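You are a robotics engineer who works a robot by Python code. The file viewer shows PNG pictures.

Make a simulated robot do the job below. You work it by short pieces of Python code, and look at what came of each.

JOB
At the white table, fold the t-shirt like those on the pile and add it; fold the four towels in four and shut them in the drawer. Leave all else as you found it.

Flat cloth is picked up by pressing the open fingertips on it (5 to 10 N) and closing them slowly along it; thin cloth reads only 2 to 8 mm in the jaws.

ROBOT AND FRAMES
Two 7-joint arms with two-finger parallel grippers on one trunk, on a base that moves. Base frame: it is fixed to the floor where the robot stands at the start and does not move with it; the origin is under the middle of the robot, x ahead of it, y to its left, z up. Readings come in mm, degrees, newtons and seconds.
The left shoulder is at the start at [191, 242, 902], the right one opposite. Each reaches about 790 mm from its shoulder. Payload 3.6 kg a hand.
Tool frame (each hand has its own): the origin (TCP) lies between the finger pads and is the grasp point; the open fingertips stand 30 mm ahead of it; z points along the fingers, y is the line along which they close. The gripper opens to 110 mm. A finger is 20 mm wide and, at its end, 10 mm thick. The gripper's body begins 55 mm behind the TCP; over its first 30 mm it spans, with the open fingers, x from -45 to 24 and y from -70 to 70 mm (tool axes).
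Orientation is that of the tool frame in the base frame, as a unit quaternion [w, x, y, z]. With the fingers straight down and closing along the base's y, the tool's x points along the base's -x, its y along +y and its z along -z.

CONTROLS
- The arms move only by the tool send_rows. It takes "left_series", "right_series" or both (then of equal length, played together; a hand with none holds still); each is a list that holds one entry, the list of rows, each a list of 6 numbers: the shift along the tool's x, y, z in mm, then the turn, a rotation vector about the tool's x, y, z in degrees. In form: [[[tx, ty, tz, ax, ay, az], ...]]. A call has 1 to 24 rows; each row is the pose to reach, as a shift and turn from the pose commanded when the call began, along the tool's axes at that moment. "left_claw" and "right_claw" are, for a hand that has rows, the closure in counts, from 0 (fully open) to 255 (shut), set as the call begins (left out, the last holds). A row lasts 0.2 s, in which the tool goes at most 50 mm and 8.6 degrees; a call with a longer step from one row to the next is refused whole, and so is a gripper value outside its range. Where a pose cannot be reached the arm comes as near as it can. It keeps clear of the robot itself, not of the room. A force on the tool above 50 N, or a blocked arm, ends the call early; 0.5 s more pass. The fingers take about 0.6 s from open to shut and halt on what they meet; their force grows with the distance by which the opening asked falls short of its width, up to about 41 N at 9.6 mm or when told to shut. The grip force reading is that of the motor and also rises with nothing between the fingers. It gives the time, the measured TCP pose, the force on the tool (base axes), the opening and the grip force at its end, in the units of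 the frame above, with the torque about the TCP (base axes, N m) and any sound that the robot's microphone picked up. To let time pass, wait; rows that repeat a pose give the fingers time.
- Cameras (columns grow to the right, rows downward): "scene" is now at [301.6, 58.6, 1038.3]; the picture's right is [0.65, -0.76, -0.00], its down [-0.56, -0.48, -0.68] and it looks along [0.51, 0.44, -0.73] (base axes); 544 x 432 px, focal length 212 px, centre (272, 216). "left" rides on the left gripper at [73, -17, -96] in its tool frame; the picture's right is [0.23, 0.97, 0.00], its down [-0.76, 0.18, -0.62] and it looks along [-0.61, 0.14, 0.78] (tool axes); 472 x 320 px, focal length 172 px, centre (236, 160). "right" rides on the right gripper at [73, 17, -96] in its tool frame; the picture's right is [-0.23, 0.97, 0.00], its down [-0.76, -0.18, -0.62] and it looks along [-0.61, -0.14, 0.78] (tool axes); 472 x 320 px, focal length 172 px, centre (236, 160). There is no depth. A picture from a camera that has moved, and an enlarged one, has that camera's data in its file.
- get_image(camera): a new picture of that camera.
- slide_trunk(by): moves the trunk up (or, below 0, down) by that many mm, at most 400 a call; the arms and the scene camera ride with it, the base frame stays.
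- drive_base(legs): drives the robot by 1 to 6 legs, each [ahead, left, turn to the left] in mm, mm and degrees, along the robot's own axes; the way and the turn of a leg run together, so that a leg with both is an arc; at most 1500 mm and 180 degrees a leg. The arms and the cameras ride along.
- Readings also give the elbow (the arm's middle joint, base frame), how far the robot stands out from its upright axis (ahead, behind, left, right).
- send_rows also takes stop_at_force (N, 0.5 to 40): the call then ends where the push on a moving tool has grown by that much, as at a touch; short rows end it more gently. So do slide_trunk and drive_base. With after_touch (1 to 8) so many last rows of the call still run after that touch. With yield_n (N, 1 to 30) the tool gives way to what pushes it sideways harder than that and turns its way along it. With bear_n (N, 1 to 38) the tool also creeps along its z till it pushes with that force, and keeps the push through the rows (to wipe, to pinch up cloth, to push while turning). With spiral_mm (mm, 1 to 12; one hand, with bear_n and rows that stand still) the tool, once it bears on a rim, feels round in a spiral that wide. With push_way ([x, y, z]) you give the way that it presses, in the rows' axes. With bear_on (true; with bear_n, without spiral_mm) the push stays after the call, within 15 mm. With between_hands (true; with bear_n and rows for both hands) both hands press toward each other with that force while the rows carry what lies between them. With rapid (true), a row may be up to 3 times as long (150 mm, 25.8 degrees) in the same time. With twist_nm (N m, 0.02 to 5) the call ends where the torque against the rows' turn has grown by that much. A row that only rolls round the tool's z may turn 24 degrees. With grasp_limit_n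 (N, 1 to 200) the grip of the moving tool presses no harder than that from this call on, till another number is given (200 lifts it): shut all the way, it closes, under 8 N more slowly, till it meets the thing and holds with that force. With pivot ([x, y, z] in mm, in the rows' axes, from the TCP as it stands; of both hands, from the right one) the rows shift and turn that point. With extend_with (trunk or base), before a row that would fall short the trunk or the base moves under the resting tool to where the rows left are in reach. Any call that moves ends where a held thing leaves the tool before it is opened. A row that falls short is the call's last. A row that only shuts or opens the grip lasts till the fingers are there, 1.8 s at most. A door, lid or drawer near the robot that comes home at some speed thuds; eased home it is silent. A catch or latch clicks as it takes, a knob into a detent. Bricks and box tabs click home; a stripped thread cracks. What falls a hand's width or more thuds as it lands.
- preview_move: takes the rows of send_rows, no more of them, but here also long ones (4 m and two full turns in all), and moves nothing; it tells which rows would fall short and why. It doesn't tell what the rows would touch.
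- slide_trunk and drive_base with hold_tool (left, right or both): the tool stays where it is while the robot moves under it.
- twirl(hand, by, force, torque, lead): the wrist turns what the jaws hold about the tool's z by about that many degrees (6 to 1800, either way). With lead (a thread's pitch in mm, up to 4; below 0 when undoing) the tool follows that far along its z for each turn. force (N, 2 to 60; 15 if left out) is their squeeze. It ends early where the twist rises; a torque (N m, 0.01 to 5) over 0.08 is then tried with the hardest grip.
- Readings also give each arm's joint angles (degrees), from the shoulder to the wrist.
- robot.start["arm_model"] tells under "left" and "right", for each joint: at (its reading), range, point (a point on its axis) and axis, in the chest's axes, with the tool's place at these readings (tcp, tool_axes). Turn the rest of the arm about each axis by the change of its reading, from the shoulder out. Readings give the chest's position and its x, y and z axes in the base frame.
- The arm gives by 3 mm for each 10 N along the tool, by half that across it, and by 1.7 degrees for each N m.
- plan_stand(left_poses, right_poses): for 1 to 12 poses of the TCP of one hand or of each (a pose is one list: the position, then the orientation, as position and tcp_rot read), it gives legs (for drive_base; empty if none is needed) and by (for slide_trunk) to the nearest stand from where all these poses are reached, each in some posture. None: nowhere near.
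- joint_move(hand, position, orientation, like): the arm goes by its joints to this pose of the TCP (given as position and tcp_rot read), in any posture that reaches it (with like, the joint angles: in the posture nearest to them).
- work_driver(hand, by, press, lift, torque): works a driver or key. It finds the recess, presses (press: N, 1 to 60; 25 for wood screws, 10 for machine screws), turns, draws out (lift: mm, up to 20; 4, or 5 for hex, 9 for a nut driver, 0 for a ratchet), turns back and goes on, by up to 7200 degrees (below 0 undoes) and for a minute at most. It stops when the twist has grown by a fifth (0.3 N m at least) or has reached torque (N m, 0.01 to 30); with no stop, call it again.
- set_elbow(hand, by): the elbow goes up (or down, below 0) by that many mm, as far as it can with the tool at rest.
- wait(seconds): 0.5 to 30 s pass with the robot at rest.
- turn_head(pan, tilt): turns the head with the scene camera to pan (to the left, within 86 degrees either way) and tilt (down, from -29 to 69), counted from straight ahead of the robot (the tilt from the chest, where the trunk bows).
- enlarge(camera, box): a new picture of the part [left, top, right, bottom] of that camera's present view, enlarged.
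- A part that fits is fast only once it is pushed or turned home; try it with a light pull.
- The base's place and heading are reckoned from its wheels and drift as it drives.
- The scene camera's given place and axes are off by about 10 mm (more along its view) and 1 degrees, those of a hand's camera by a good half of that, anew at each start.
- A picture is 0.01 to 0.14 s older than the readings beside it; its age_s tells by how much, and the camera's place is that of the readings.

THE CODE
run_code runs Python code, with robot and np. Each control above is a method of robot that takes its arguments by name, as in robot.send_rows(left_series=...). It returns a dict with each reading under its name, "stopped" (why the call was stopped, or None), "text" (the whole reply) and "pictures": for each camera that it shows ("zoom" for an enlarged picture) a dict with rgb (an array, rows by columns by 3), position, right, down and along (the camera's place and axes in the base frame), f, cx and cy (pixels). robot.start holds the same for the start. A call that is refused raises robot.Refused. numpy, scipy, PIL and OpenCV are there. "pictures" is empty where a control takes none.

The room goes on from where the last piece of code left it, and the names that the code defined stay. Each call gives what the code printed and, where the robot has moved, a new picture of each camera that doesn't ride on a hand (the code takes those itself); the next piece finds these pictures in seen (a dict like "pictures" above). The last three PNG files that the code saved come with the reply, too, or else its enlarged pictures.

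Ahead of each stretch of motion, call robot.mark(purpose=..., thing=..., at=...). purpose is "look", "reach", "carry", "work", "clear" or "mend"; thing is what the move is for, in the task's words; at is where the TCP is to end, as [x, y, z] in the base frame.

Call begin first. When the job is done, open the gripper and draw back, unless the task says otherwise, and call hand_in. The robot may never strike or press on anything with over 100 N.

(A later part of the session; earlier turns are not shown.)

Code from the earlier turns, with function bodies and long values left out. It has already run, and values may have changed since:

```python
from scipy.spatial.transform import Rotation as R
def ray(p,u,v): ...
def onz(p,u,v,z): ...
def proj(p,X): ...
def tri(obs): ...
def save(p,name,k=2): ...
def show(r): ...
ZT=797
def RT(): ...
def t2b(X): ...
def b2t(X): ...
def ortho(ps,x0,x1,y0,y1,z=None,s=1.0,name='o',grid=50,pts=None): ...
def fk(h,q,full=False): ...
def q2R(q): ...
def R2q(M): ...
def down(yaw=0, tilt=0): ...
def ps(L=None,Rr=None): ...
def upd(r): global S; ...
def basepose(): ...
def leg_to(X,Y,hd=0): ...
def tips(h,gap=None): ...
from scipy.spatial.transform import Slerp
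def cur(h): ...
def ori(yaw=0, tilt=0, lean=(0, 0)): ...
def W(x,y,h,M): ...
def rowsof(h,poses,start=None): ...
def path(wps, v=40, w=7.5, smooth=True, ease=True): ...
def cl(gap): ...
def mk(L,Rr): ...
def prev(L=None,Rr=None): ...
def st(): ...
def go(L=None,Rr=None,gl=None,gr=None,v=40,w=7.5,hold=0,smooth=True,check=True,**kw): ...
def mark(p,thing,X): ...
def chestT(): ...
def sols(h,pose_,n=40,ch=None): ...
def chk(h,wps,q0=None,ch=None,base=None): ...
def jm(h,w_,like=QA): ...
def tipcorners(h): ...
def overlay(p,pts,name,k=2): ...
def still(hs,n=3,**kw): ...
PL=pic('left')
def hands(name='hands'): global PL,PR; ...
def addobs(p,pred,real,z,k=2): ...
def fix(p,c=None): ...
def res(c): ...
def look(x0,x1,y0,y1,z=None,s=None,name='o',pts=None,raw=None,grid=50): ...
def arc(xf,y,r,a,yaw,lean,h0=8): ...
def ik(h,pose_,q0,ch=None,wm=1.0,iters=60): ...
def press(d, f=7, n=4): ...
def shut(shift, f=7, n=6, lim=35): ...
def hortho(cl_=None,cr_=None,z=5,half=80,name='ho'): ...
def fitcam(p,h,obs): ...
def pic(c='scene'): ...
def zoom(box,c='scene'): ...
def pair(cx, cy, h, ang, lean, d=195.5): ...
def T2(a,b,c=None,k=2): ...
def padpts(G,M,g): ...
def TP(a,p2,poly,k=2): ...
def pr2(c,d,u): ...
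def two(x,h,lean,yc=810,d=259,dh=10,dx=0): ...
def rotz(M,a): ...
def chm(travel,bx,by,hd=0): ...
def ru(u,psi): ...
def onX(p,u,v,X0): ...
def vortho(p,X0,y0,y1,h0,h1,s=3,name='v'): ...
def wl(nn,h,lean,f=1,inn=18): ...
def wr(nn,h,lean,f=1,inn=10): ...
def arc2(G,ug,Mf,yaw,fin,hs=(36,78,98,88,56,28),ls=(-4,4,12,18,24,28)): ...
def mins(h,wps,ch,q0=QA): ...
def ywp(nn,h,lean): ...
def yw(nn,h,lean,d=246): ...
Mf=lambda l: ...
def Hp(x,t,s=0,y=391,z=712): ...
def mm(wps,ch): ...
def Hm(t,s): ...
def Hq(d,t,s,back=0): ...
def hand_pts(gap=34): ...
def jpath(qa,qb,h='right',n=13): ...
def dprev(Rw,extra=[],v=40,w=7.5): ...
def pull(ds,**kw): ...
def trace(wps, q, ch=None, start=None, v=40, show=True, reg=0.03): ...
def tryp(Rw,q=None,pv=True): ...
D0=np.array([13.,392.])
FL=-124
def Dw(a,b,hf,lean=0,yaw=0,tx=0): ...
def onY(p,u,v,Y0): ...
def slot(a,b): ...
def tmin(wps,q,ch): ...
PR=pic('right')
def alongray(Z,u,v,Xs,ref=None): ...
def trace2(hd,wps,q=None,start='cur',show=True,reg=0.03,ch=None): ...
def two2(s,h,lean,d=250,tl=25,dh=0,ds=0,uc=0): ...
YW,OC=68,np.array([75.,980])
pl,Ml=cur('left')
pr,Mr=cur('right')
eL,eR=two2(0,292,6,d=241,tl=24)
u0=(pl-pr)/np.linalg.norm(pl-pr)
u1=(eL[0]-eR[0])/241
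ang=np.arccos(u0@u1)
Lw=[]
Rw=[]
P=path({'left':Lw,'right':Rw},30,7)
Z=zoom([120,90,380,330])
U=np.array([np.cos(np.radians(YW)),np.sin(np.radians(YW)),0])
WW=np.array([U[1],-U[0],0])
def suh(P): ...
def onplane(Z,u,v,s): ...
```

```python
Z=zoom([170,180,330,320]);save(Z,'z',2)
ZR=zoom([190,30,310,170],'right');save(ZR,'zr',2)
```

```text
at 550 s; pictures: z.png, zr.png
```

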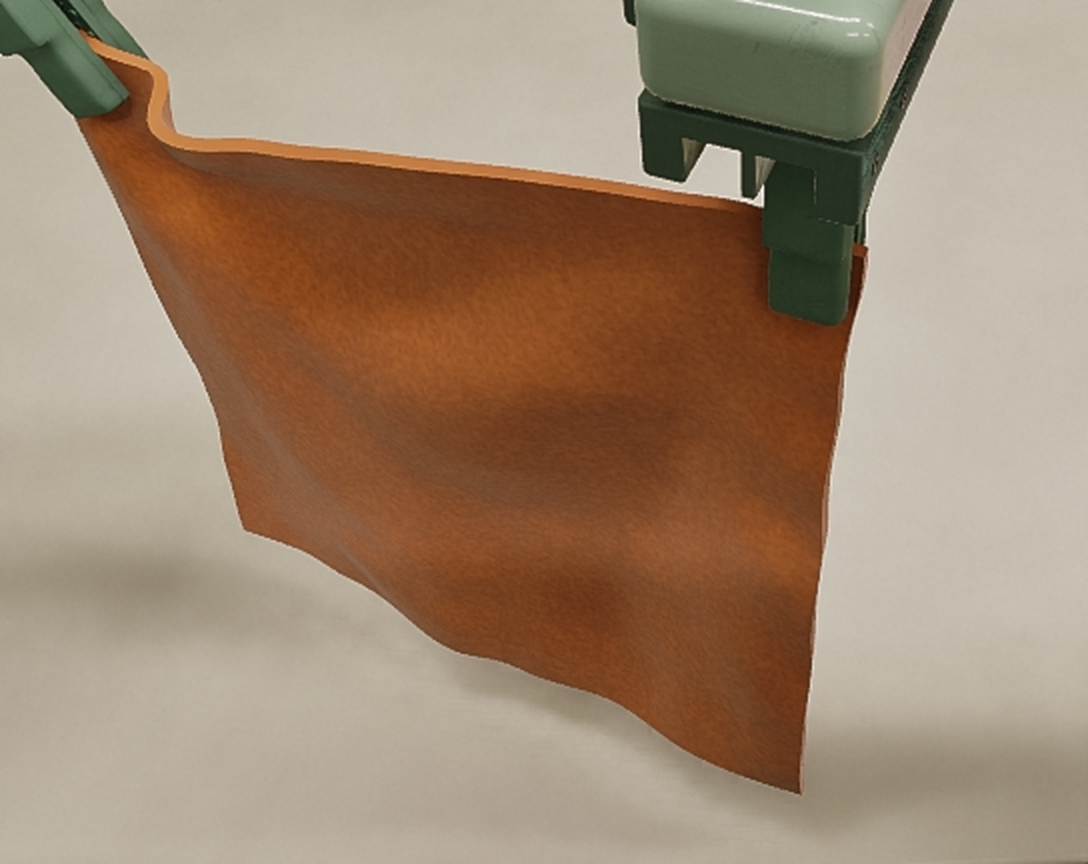

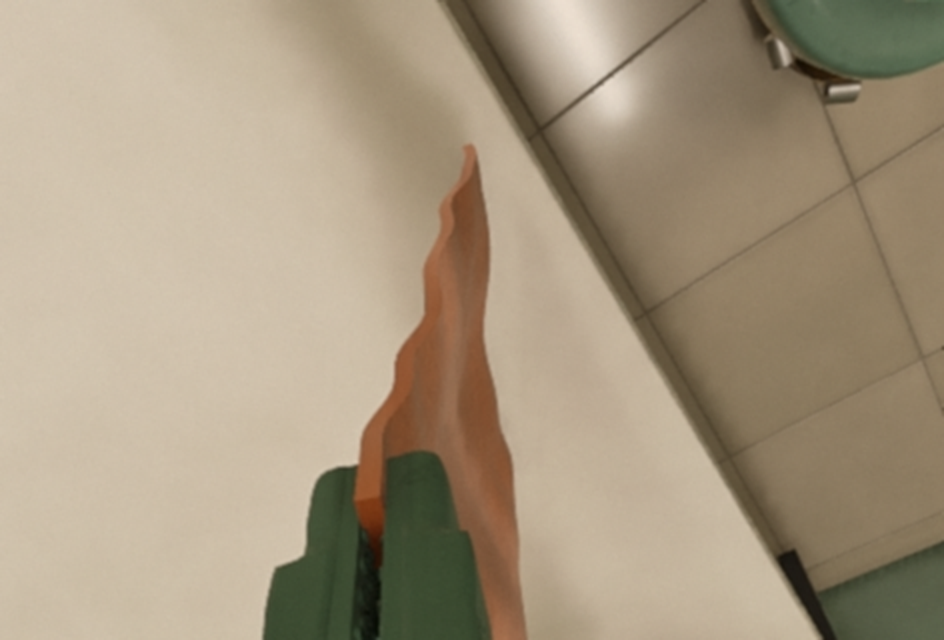

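```python
X,e=T2((Z,801,794),(ZR,470,145));print(X,suh(X),e)
for s_ in(-20,0,20):
  for nm,uv in dict(br=(801,794),bl=(244,529),bm=(500,660)).items(): print(nm,suh(onplane(Z,*uv,s_)))
print('edge',[b2t(onz(ZR,u/2,v/2,ZT)) for u,v in[(437,0),(530,140),(720,462)]])
```

```text
[ 16.9 858.   23.8] [  -8.2 -134.8   23.8] [1.1 1.1]
br [ -20.  -138.    47.2]
bl [-20.  106.1  93.4]
bm [-20.   -9.8  64.2]
br [   0.  -134.4    6.5]
bl [ -0.  129.9  56.4]
bm [-0.   4.4 24.8]
br [  20.  -130.7  -34.3]
bl [ 20.  153.7  19.5]
bm [ 20.   18.7 -14.6]
edge [array([  2.7, 808. , 797. ]), array([ -3.4, 876. , 797. ]), array([ -11.5, 1082.6,  797. ])]
at 550 s; pictures: none, as the robot has not moved
```

```python
seq=[(18,278,7),(50,260,10),(86,239,15),(130,201,21),(183,141,27)]
P=[two2(*x,d=248,tl=27) for x in seq];Lw=[p[0] for p in P];Rw=[p[1] for p in P]
trace2('left',Lw);PP=path({'left':Lw,'right':Rw},26,6);a=prev(PP['left'][:24],PP['right'][:24])
if 'every row' in a['text']:
    mark('work','orange towel',Rw[-1][0]-[0,0,ZT])
    go(Lw,Rw,v=26,w=6);st()
    Z=zoom([150,170,350,320]);save(Z,'z',2);hands()
```

```text
l [ 138. 1088.  278.] m 9 e 0 [114.  42. -98.  80. 155. -97. 132.] elb [ -92. 1341. 1242.] wr [ 153. 1190. 1269.]
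l [ 168. 1076.  260.] m 11 e 0 [110.  39. -95.  74. 150. -94. 128.] elb [ -76. 1325. 1225.] wr [ 174. 1182. 1250.]
l [ 201. 1063.  239.] m 17 e 0 [104.  35. -91.  69. 144. -89. 122.] elb [ -64. 1309. 1205.] wr [ 192. 1174. 1225.]
l [ 242. 1046.  201.] m 23 e 0 [ 97.  30. -86.  60. 137. -82. 112.] elb [ -49. 1284. 1173.] wr [ 214. 1165. 1181.]
l [ 291. 1026.  141.] m 29 e 0 [ 89.  19. -80.  40. 132. -76.  95.] elb [ -33. 1226. 1133.] wr [ 246. 1152. 1113.]
every row is in reach
left tip [ 291.6 1025.8  140.2] z [ 20. -57. -80.] y [-83.  34. -45.] F [-0.2 -0.8  0.5] gap 2.8 gf 34.5 q [ 92.  19. -88.  39. 138. -74.  93.] elb [ -32. 1224. 1142.]
right tip [198.4 797.4 142. ] z [ 42. -16. -89.] y [-83.  33. -46.] F [0.8 0.1 0.6] gap 2.8 gf 41.0 q [  74.   17.  -63.   88.   82. -127.   31.] elb [ -55.  603. 1063.]
base [-408.3  912.9   -0.1] t 552.5 stopped None
at 553 s; pictures: scene, z.png, hands.png
```

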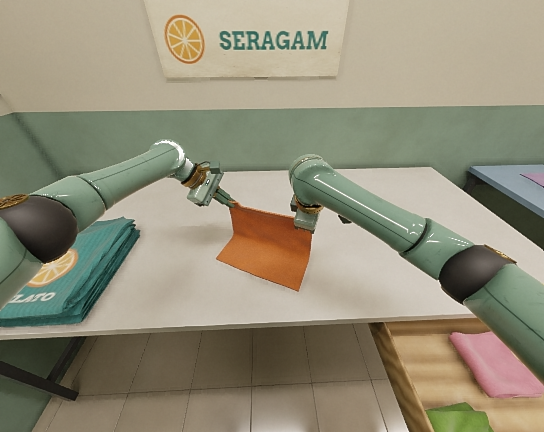

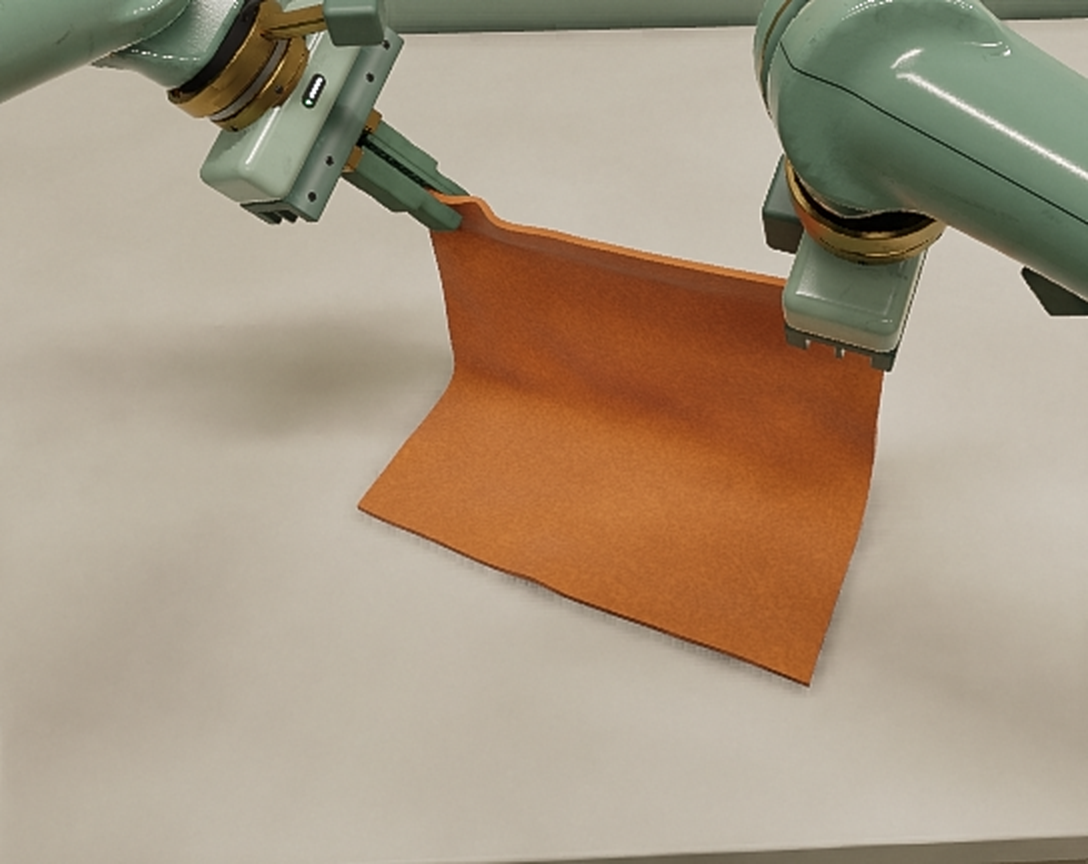

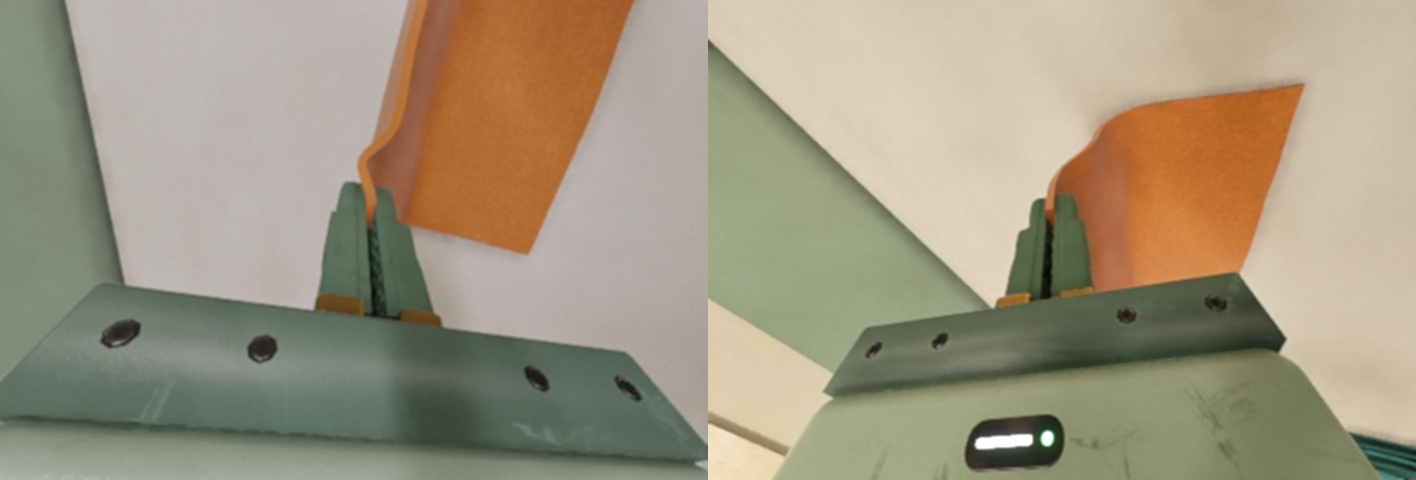

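```python
def oz(p,u,v,h=3,k=2): return b2t(onz(p,u/k,v/k,ZT+h))-[0,0,ZT]
print('L',suh(oz(Z,358,508)),suh(oz(PL,528,254,k=1.5)))
print('R',suh(oz(Z,809,685)),suh(oz(PR,1305-708,84,k=1.5)))
print('M',suh(oz(Z,535,582)))
print(suh(cur('left')[0]-[0,0,ZT]),suh(cur('right')[0]-[0,0,ZT]))
```

```text
L [ 67.5 137.5   3. ] [ 69.5 142.5   3. ]
R [  55.2 -137.9    3. ] [  58.5 -140.5    3. ]
M [59.6 19.1  3. ]
[183.7 123.6 140.2] [ 182.8 -123.1  142. ]
at 553 s; pictures: none, as the robot has not moved
```

```python
seq=[(170,120,33,2),(127,82,41,5),(100,46,47,7),(87,26,51,8)]
P=[two2(s_,h_,l_,d=250,tl=26,ds=ds_) for s_,h_,l_,ds_ in seq];Lw=[p[0] for p in P];Rw=[p[1] for p in P]
trace2('left',Lw);trace2('right',Rw);PP=path({'left':Lw,'right':Rw},24,6);a=prev(PP['left'][:24],PP['right'][:24])
if 'every row' in a['text']:
    mark('work','orange towel',Rw[-1][0]-[0,0,ZT])
    go(Lw,Rw,v=24,w=6);st()
    Z=zoom([150,170,350,320]);save(Z,'z',2);hands()
```

```text
l [ 280. 1032.  120.] m 31 e 0 [ 87.  27. -87.  55. 129. -60.  92.] elb [ -49. 1269. 1124.] wr [ 217. 1162. 1083.]
l [ 242. 1047.   82.] m 39 e 0 [ 79.  39. -86.  73. 118. -42.  88.] elb [ -87. 1325. 1095.] wr [ 158. 1185. 1028.]
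l [ 218. 1057.   46.] m 49 e 0 [ 71.  43. -83.  79. 113. -31.  79.] elb [-115. 1345. 1067.] wr [ 120. 1201.  978.]
l [ 206. 1062.   26.] m 51 e 0 [ 64.  45. -79.  80. 113. -26.  70.] elb [-132. 1351. 1046.] wr [ 100. 1209.  947.]
r [185. 801. 120.] m 38 e 0 [  71.   18.  -67.   93.   74. -125.   35.] elb [ -64.  597. 1046.] wr [  74.  846. 1102.]
r [144. 817.  82.] m 36 e 0 [  65.   18.  -75.  102.   63. -128.   47.] elb [ -81.  598. 1015.] wr [  10.  871. 1045.]
r [118. 828.  46.] m 35 e 0 [  60.   17.  -82.  103.   53. -129.   53.] elb [-95. 606. 992.] wr [-32. 888. 993.]
r [105. 833.  26.] m 35 e 0 [  58.   16.  -86.  102.   47. -129.   57.] elb [-103.  612.  979.] wr [-53. 897. 961.]
every row is in reach
left tip [ 205.6 1061.1   26.5] z [ 49. -67. -56.] y [-58.  23. -78.] F [-0.8 -2.8  0.8] gap 2.8 gf 34.9 q [ 66.  45. -83.  81. 116. -23.  68.] elb [-129. 1354. 1053.]
right tip [104.5 835.1  25.9] z [ 72. -29. -63.] y [-58.  23. -78.] F [2.1 2.8 0.5] gap 2.8 gf 41.0 q [  56.   15.  -85.  102.   45. -129.   55.] elb [-108.  615.  972.]
base [-408.3  912.9   -0.1] t 555.0 stopped None
at 555 s; pictures: scene, z.png, hands.png
```

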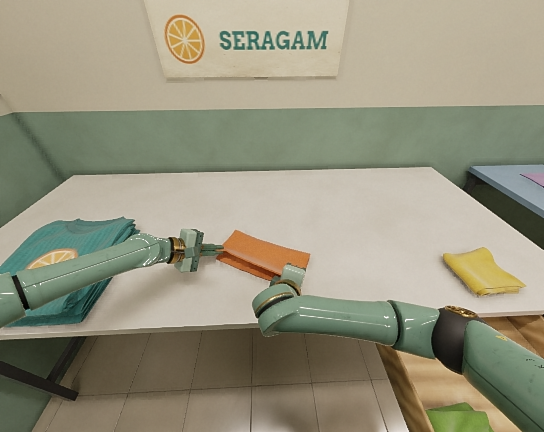

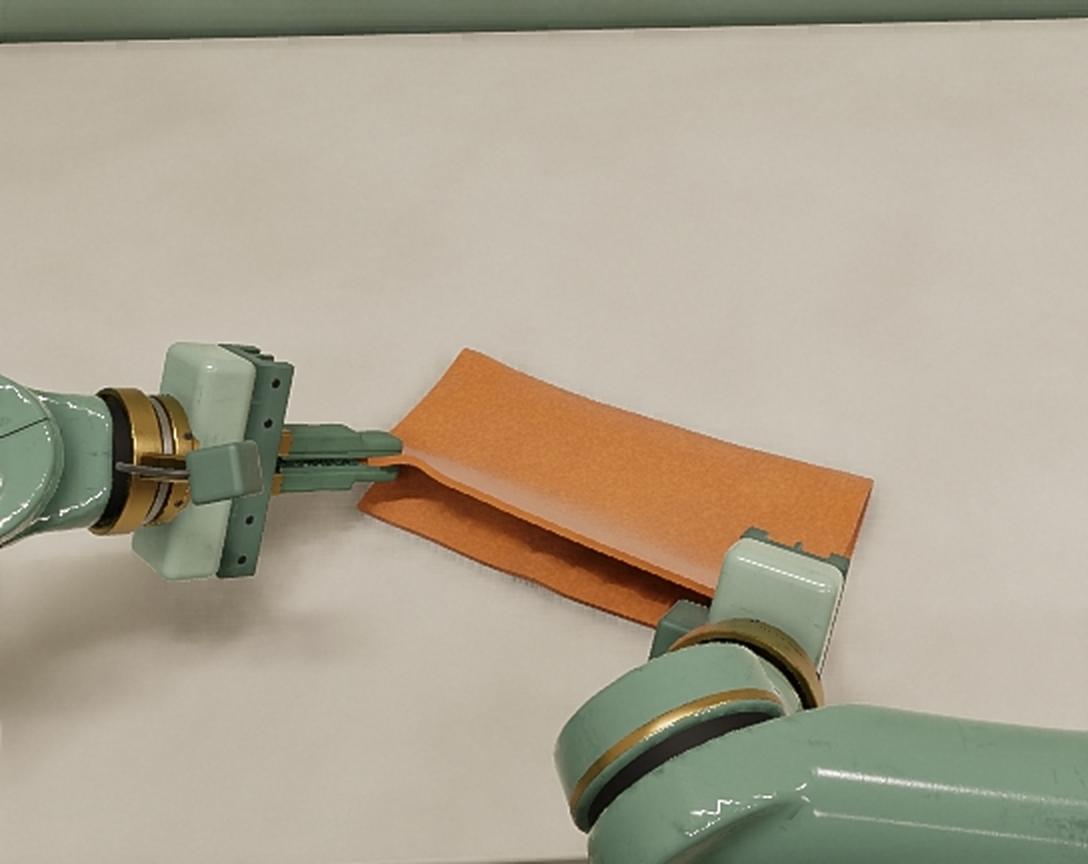

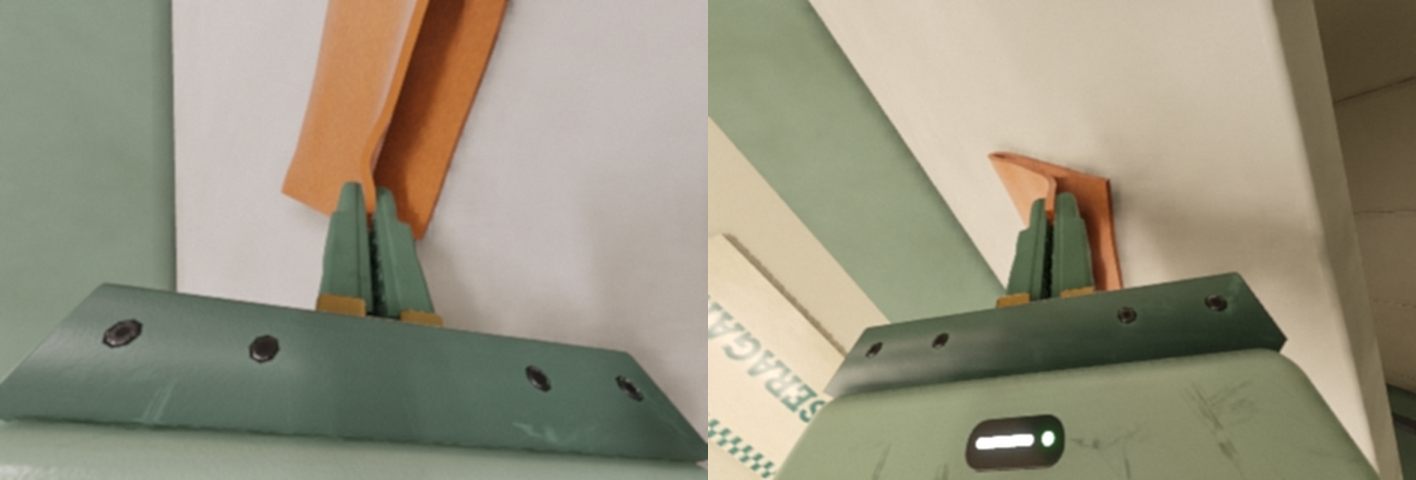

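```python
print('fold L',suh(oz(Z,468,349,8)),'fold R',suh(oz(Z,873,479,8)),'mid',suh(oz(Z,640,420,8)))
print('low L',suh(oz(Z,358,508)),suh(oz(PL,422,240,k=1.5)),'low R',suh(oz(PR,1110-708,180,k=1.5)))
print('upper edge',suh(oz(Z,580,533,36)))
print('fold R cam',suh(oz(PR,989-708,154,6,k=1.5)),'L cam',suh(oz(PL,281,192,6,k=1.5)))
```

```text
fold L [203.9 139.4   8. ] fold R [ 194.2 -136.9    8. ] mid [187.1   9.1   8. ]
low L [ 67.4 137.5   3. ] [ 66.7 137.    3. ] low R [  56.4 -138.3    3. ]
upper edge [76.5 -2.  36. ]
fold R cam [ 211.  -130.7    6. ] L cam [211.9 135.7   6. ]
at 555 s; pictures: none, as the robot has not moved
```

```python
pl,Ml=cur('left');pr,Mr=cur('right')
E=np.array([*OC,0])+WW*130+U*-140
Lw=[(pl-Ml[:,2]*8+[0,0,2],Ml),(pl-Ml[:,2]*40+[0,0,4],Ml),W(160,1150,130,ori(55,0,(25,-28))),W(120,1230,200,ori(40,0,(10,-15)))]
Rw=[(pr-Mr[:,2]*8+[0,0,2],Mr),(pr-Mr[:,2]*40+[0,0,4],Mr),W(95,815,105,ori(25,0,(22,-8))),W(E[0]+2,E[1]+8,75,ori(-22,0,(0,0)))]
trace2('left',Lw);trace2('right',Rw)
mark('clear','orange towel',Rw[1][0]-[0,0,ZT])
still(['left','right'],2,left_claw=cl(18),right_claw=cl(18))
go(Lw[:2],Rw[:2],v=22)
mark('reach','orange towel',Rw[-1][0]-[0,0,ZT])
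go(Lw[2:],Rw[2:],gr=40,v=40,w=8);st()
look(0,350,700,1150,raw='raw');hortho(None,(E[0],E[1]+20),z=8,half=100)
```

```text
l [ 202. 1066.   33.] m 48 e 0 [ 67.  47. -83.  83. 116. -24.  69.] elb [-133. 1360. 1057.] wr [  95. 1214.  953.]
l [ 186. 1088.   53.] m 49 e 0 [ 68.  53. -83.  89. 115. -24.  71.] elb [-150. 1382. 1072.] wr [  79. 1235.  973.]
l [ 160. 1150.  130.] m 42 e 0 [ 89.  62. -92. 102. 103. -51. 106.] elb [-163. 1414. 1150.] wr [  71. 1250. 1101.]
l [ 120. 1230.  200.] m 38 e 0 [104.  65. -92.  98. 126. -90. 100.] elb [-173. 1422. 1193.] wr [  82. 1287. 1206.]
r [ 99. 837.  33.] m 32 e 0 [  55.   15.  -83.  103.   46. -132.   56.] elb [-111.  616.  969.] wr [-61. 901. 968.]
r [ 76. 847.  55.] m 20 e 0 [  50.   13.  -78.  109.   48. -144.   58.] elb [-127.  627.  951.] wr [-84. 910. 990.]
r [ 95. 815. 105.] m 0 e 0 [  34.  -12.  -24.  108.   55. -164.   64.] elb [-185.  748.  916.] wr [  13.  845. 1104.]
r [145. 809.  75.] m 0 e 0 [  51.  -23.    3.   76.   51. -161.   97.] elb [-122.  787.  984.] wr [ 145.  809. 1092.]
left tip [ 120.3 1229.9  200.6] z [ 17. -25. -95.] y [-62.  73. -30.] F [-0.  -0.2 -0.2] gap 17.7 gf 0.0 q [109.  64. -99.  98. 127. -88.  98.] elb [-174. 1421. 1204.]
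right tip [144.5 810.1  74.6] z [   0.    0. -100.] y [38. 92.  0.] F [0.6 0.4 0.6] gap 39.8 gf 0.1 q [  79.   19.  -75.   76.  108. -114.  114.] elb [ -49.  593. 1085.]
base [-408.3  912.9   -0.1] t 560.9 stopped None
at 561 s; pictures: scene, o.png, raw.png, ho.png
```

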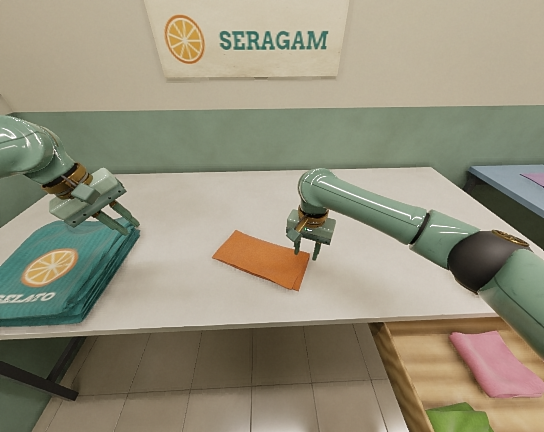

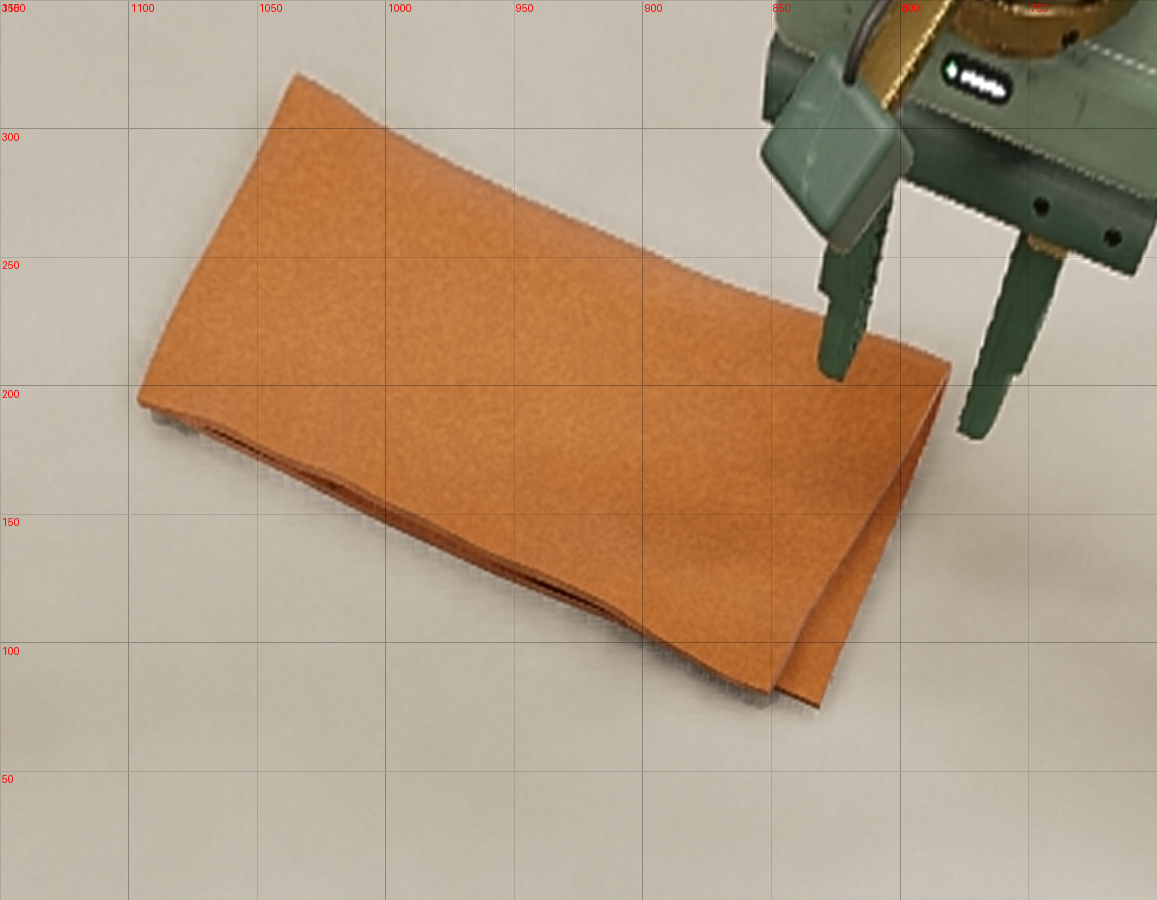

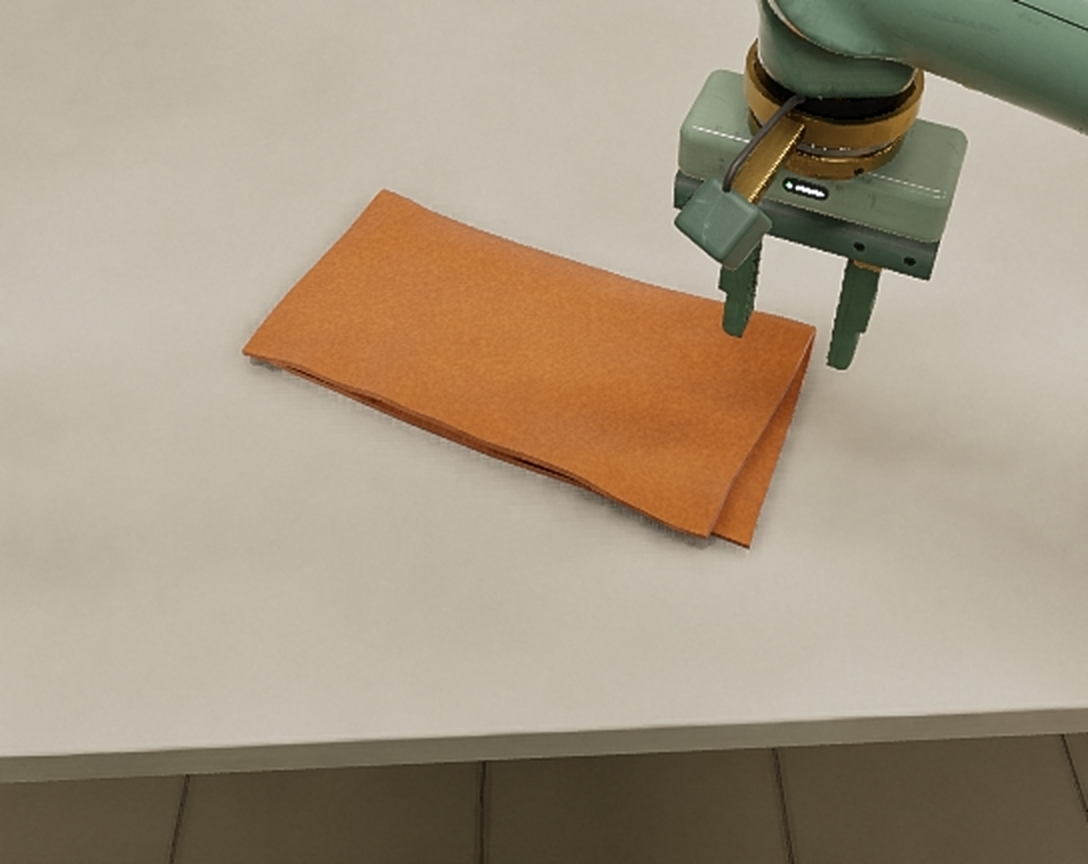

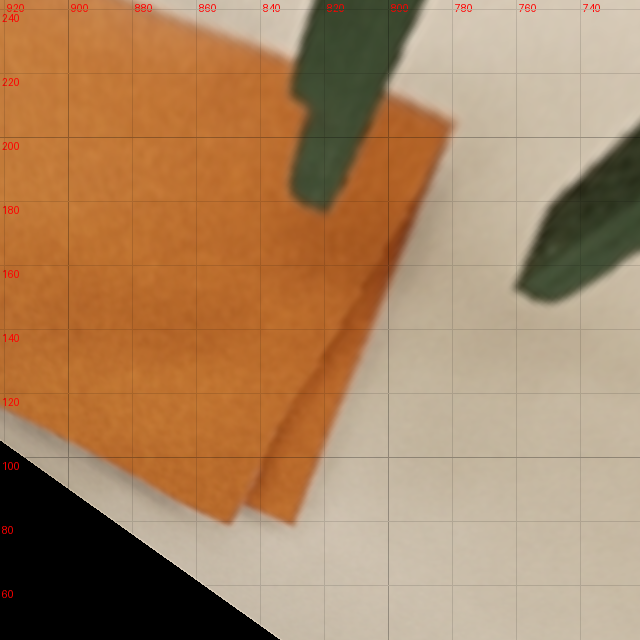

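```python
G=np.array([141.5,804,0])+U*16.5;MG=ori(-22,0,(3,7.4))
mark('reach','orange towel',[G[0],G[1],3])
go(None,[W(G[0],G[1],30,MG),W(G[0],G[1],12,MG)],v=25)
press({'right':W(G[0],G[1],9,MG)},f=7);st()
ZR=zoom([170,60,310,170],'right');save(ZR,'zr',2)
```

```text
left tip [ 120.1 1229.1  200.3] z [ 17. -25. -95.] y [-62.  73. -30.] F [ 0.3 -0.1 -0.2] gap 17.7 gf 0.1 q [109.  64. -99.  98. 127. -88.  98.] elb [-173. 1421. 1204.]
right tip [148.3 820.    3.3] z [  6.  13. -99.] y [37. 92. 14.] F [ 0.5 -0.1  6.7] gap 39.8 gf 0.1 q [ 69.  20. -71.  74.  93. -98. 101.] elb [ -70.  590. 1037.]
base [-408.3  912.9   -0.1] t 563.3 stopped None
at 563 s; pictures: scene, zr.png
```

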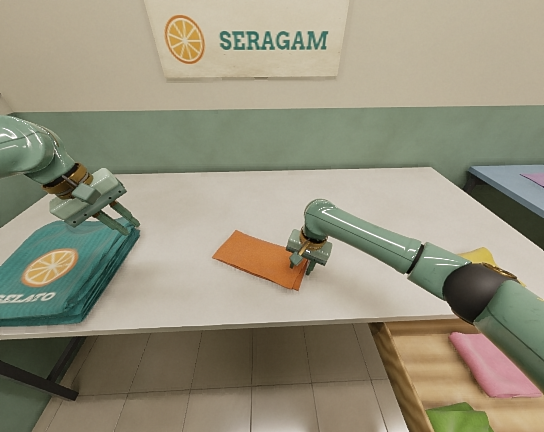

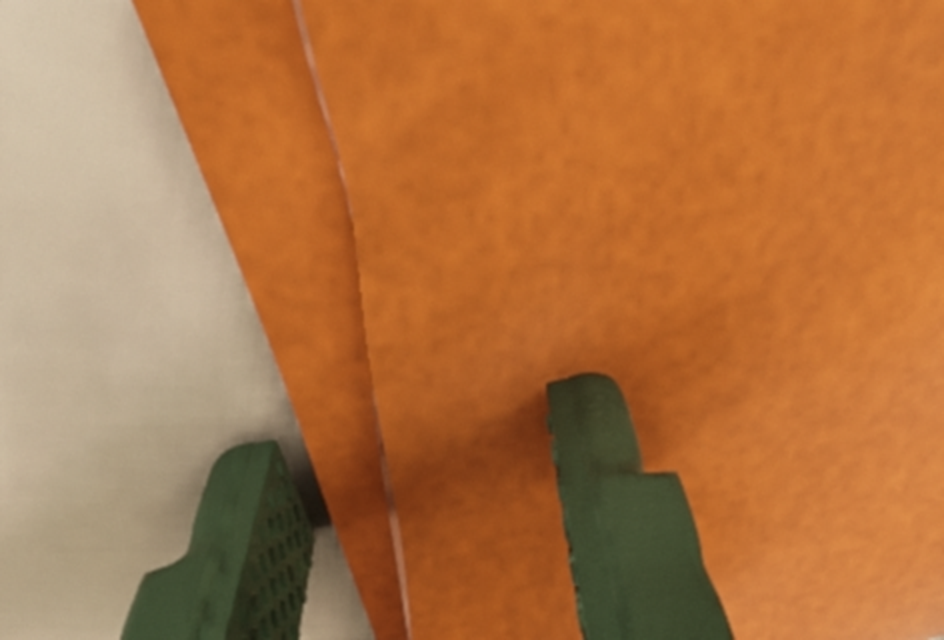

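```python
shut({'right':(U[0]*16,U[1]*16)},f=7);st()
ZR=zoom([130,20,350,190],'right');save(ZR,'zr',2)
Z=zoom([200,215,340,310]);save(Z,'z',2)
```

```text
left tip [ 120.  1229.   200.3] z [ 17. -25. -95.] y [-62.  73. -30.] F [ 0.3 -0.2 -0.4] gap 17.7 gf 0.2 q [109.  64. -99.  98. 127. -88.  98.] elb [-173. 1421. 1204.]
right tip [154.5 835.2   3.9] z [  5.  13. -99.] y [37. 92. 14.] F [ 0.9 -1.2  6.8] gap 5.8 gf 28.1 q [ 70.  17. -71.  71.  93. -98. 101.] elb [ -66.  605. 1038.]
base [-408.3  912.9   -0.1] t 564.6 stopped None
at 565 s; pictures: scene, zr.png, z.png
```

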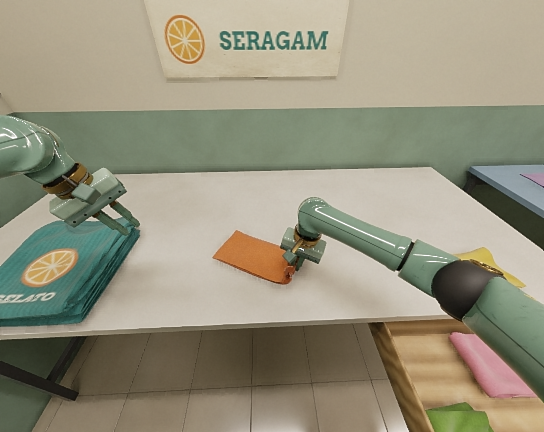

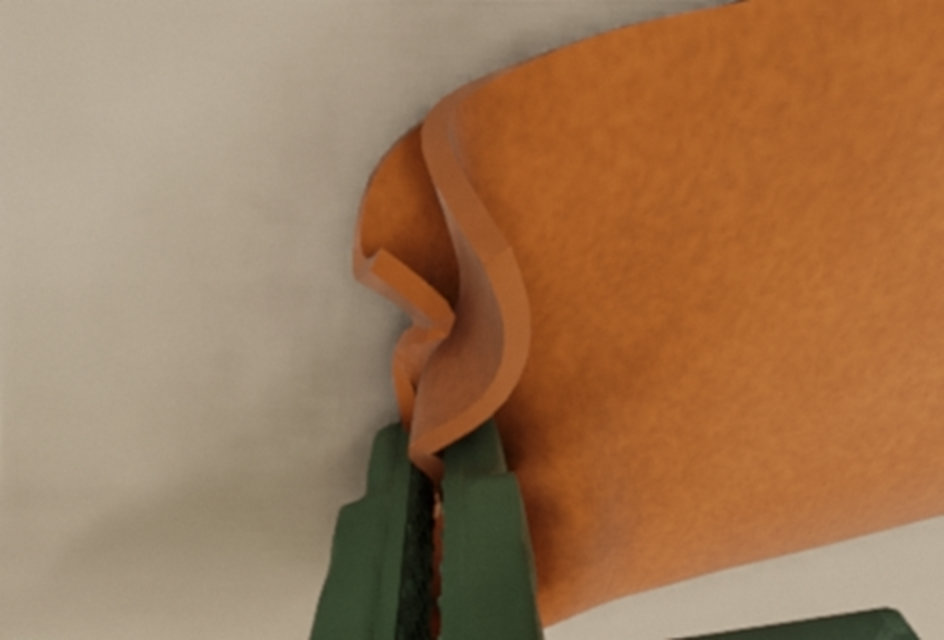

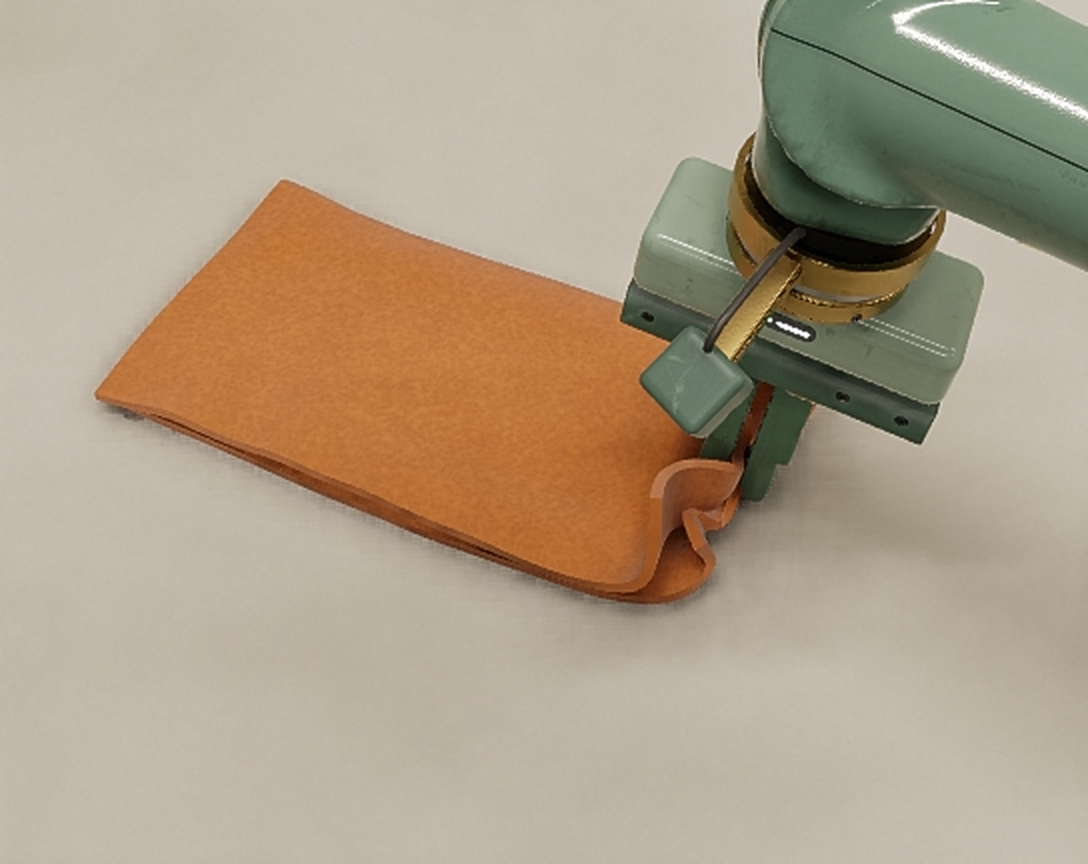

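```python
print(FL,D0)
p0,M0=cur('right')
Rw=[W(155,835,40,M0),W(150,820,150,ori(-20,0,(0,3))),W(115,760,265,ori(-15)),W(30,640,290,ori(-8)),W(-60,520,270,ori(-2)),Dw(-92,25,300)]
ex=[Dw(-82,20,262),Dw(-82,100,200,8),Dw(-82,160,138,18),Dw(-82,110,85,32),Dw(-82,70,30,40)]
trace2('right',Rw+ex);dprev(Rw,ex,v=45)
```

```text
-124 [ 13. 392.]
r [155. 835.  40.] m 40 e 0 [  73.   18.  -71.   74.   98. -102.  105.] elb [ -59.  599. 1055.] wr [ 143.  807. 1055.]
r [150. 820. 150.] m 41 e 0 [  88.   19.  -75.   77.  119. -119.  115.] elb [ -39.  592. 1129.] wr [ 150.  808. 1167.]
r [115. 760. 265.] m 22 e 0 [ 105.   30.  -81.   88.  142. -129.  119.] elb [ -57.  536. 1217.] wr [ 115.  760. 1282.]
r [ 30. 640. 290.] m 13 e 0 [ 114.   56.  -85.  110.  151. -130.  111.] elb [-150.  426. 1233.] wr [  30.  640. 1307.]
r [-60. 520. 270.] m 10 e 0 [ 118.   85.  -88.  124.  154. -135.   93.] elb [-286.  362. 1199.] wr [ -60.  520. 1287.]
r [-80. 413. 176.] m 14 e 0 [ 112.  100.  -99.  117.  129. -116.   53.] elb [-363.  358. 1169.] wr [ -80.  413. 1193.]
r [-70. 409. 138.] m 28 e 0 [ 110.   98. -104.  114.  121. -106.   47.] elb [-354.  358. 1169.] wr [ -70.  409. 1155.]
r [-73. 489.  76.] m 24 e 0 [ 102.   94. -111.  120.  113.  -85.   47.] elb [-332.  357. 1169.] wr [ -72.  458. 1091.]
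r [-75. 549.  14.] m 24 e 0 [  92.   86. -115.  117.  110.  -63.   39.] elb [-295.  360. 1161.] wr [ -73.  481. 1020.]
r [-73. 499. -39.] m 21 e 0 [  79.   82. -114.   92.  143.  -58.   -4.] elb [-278.  365. 1144.] wr [-69. 382. 945.]
r [-72. 459. -94.] m 0 e 0 [ 51.  71. -91.  63. 164. -73. -22.] elb [-252.  385. 1083.] wr [-66. 317. 872.]
every row is in reach
at 565 s; pictures: scene
```

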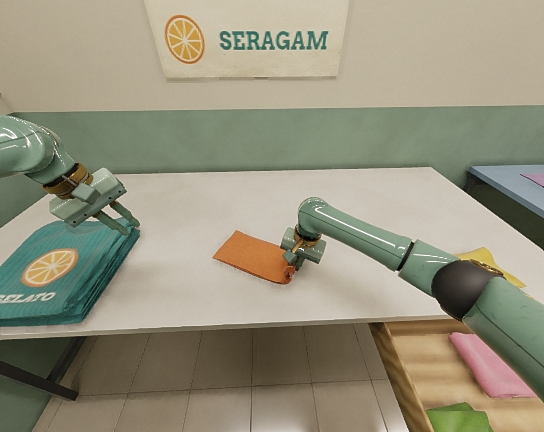

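```python
mark('carry','orange towel',Rw[-1][0]-[0,0,ZT])
go(None,Rw,v=34)
upd(robot.turn_head(pan=-55,tilt=55));st()
p=pic();c=proj(p,t2b([[-70,430,ZT+20]]))[0]
Z=zoom([max(0,int(c[0]-100)),max(0,int(c[1]-80)),int(c[0]+100),int(c[1]+80)]);save(Z,'z',2)
PR=pic('right');save(PR,'r',2)
```

```text
left tip [ 120.2 1228.9  200.4] z [ 17. -25. -95.] y [-62.  73. -30.] F [ 0.2 -0.5  0.3] gap 17.7 gf 0.1 q [110.  64. -99.  98. 128. -88.  99.] elb [-173. 1422. 1203.]
right tip [-80.2 413.4 174.5] z [  -0.   -0. -100.] y [ -4. 100.  -0.] F [ 0.7 -0.3  0.2] gap 4.6 gf 38.5 q [  98.  100.  -87.  117.  128. -113.   52.] elb [-363.  358. 1179.]
base [-408.3  912.9   -0.1] t 571.3 stopped None
at 572 s; pictures: scene, z.png, r.png
```

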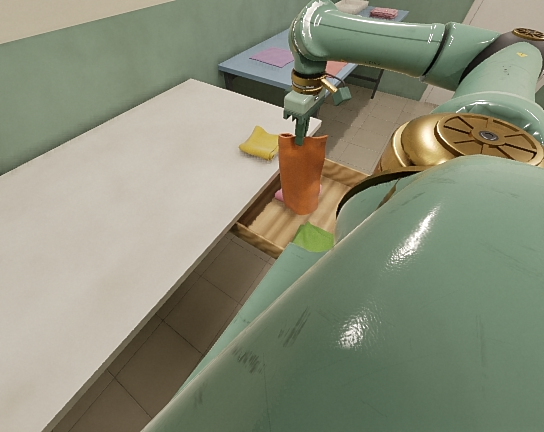

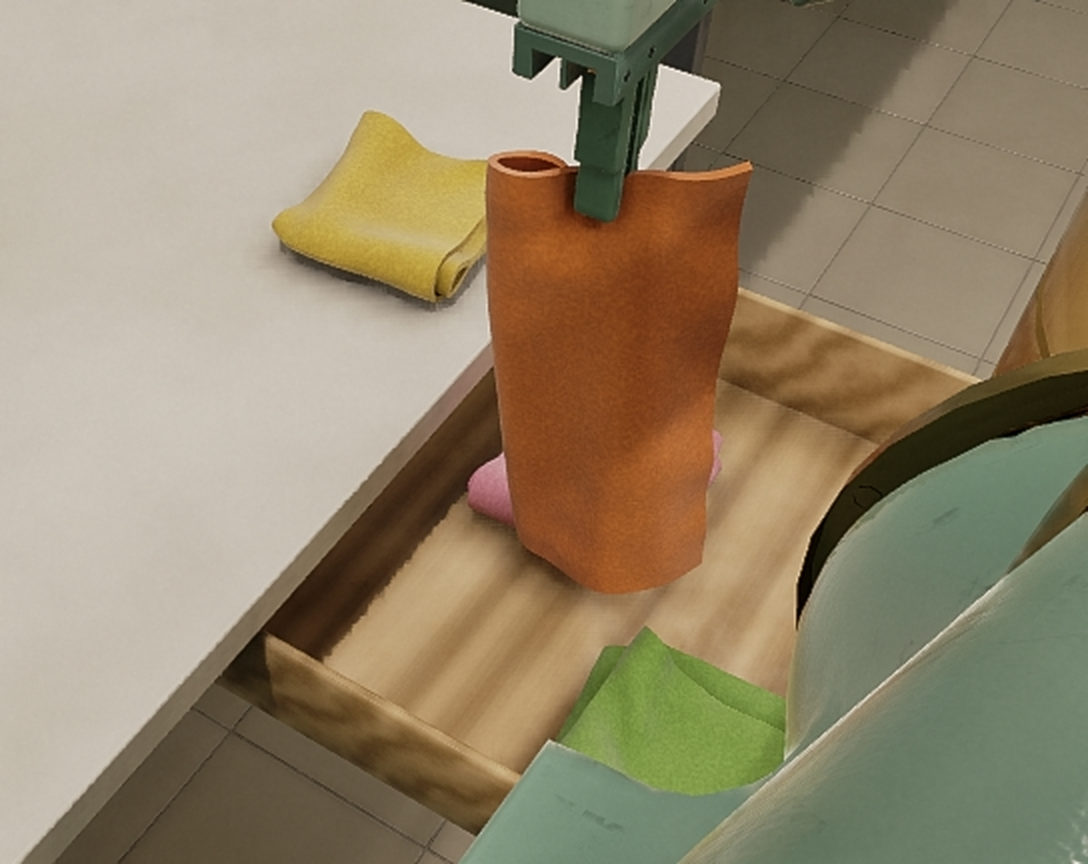

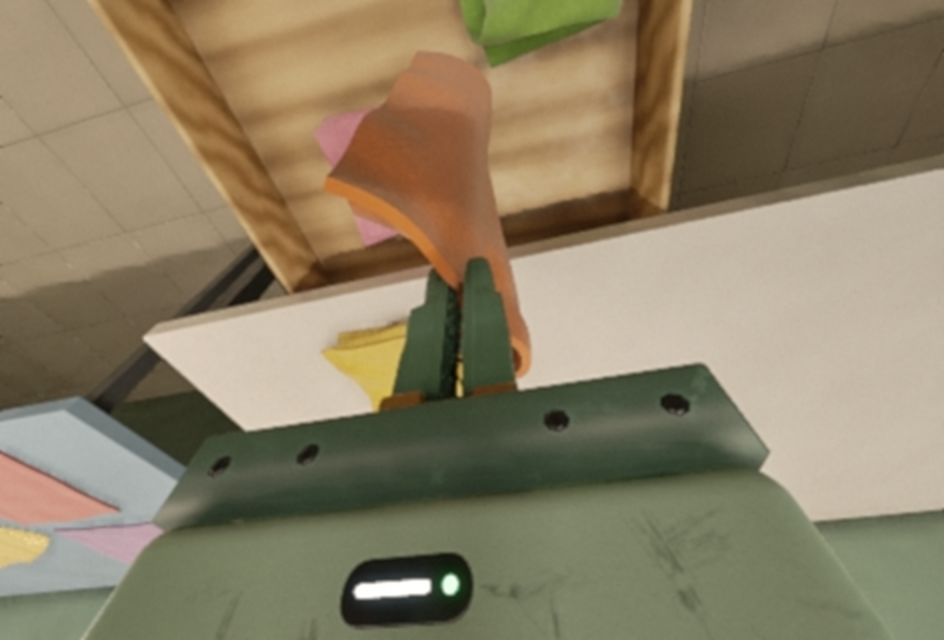

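```python
Z=zoom([265,115,340,190]);save(Z,'z',2)
Z2=zoom([265,165,340,230]);save(Z2,'z2',1.6)
ZR=zoom([150,15,280,200],'right');save(ZR,'zr',2.6)
```

```text
at 572 s; pictures: z.png, z2.png, zr.png
```

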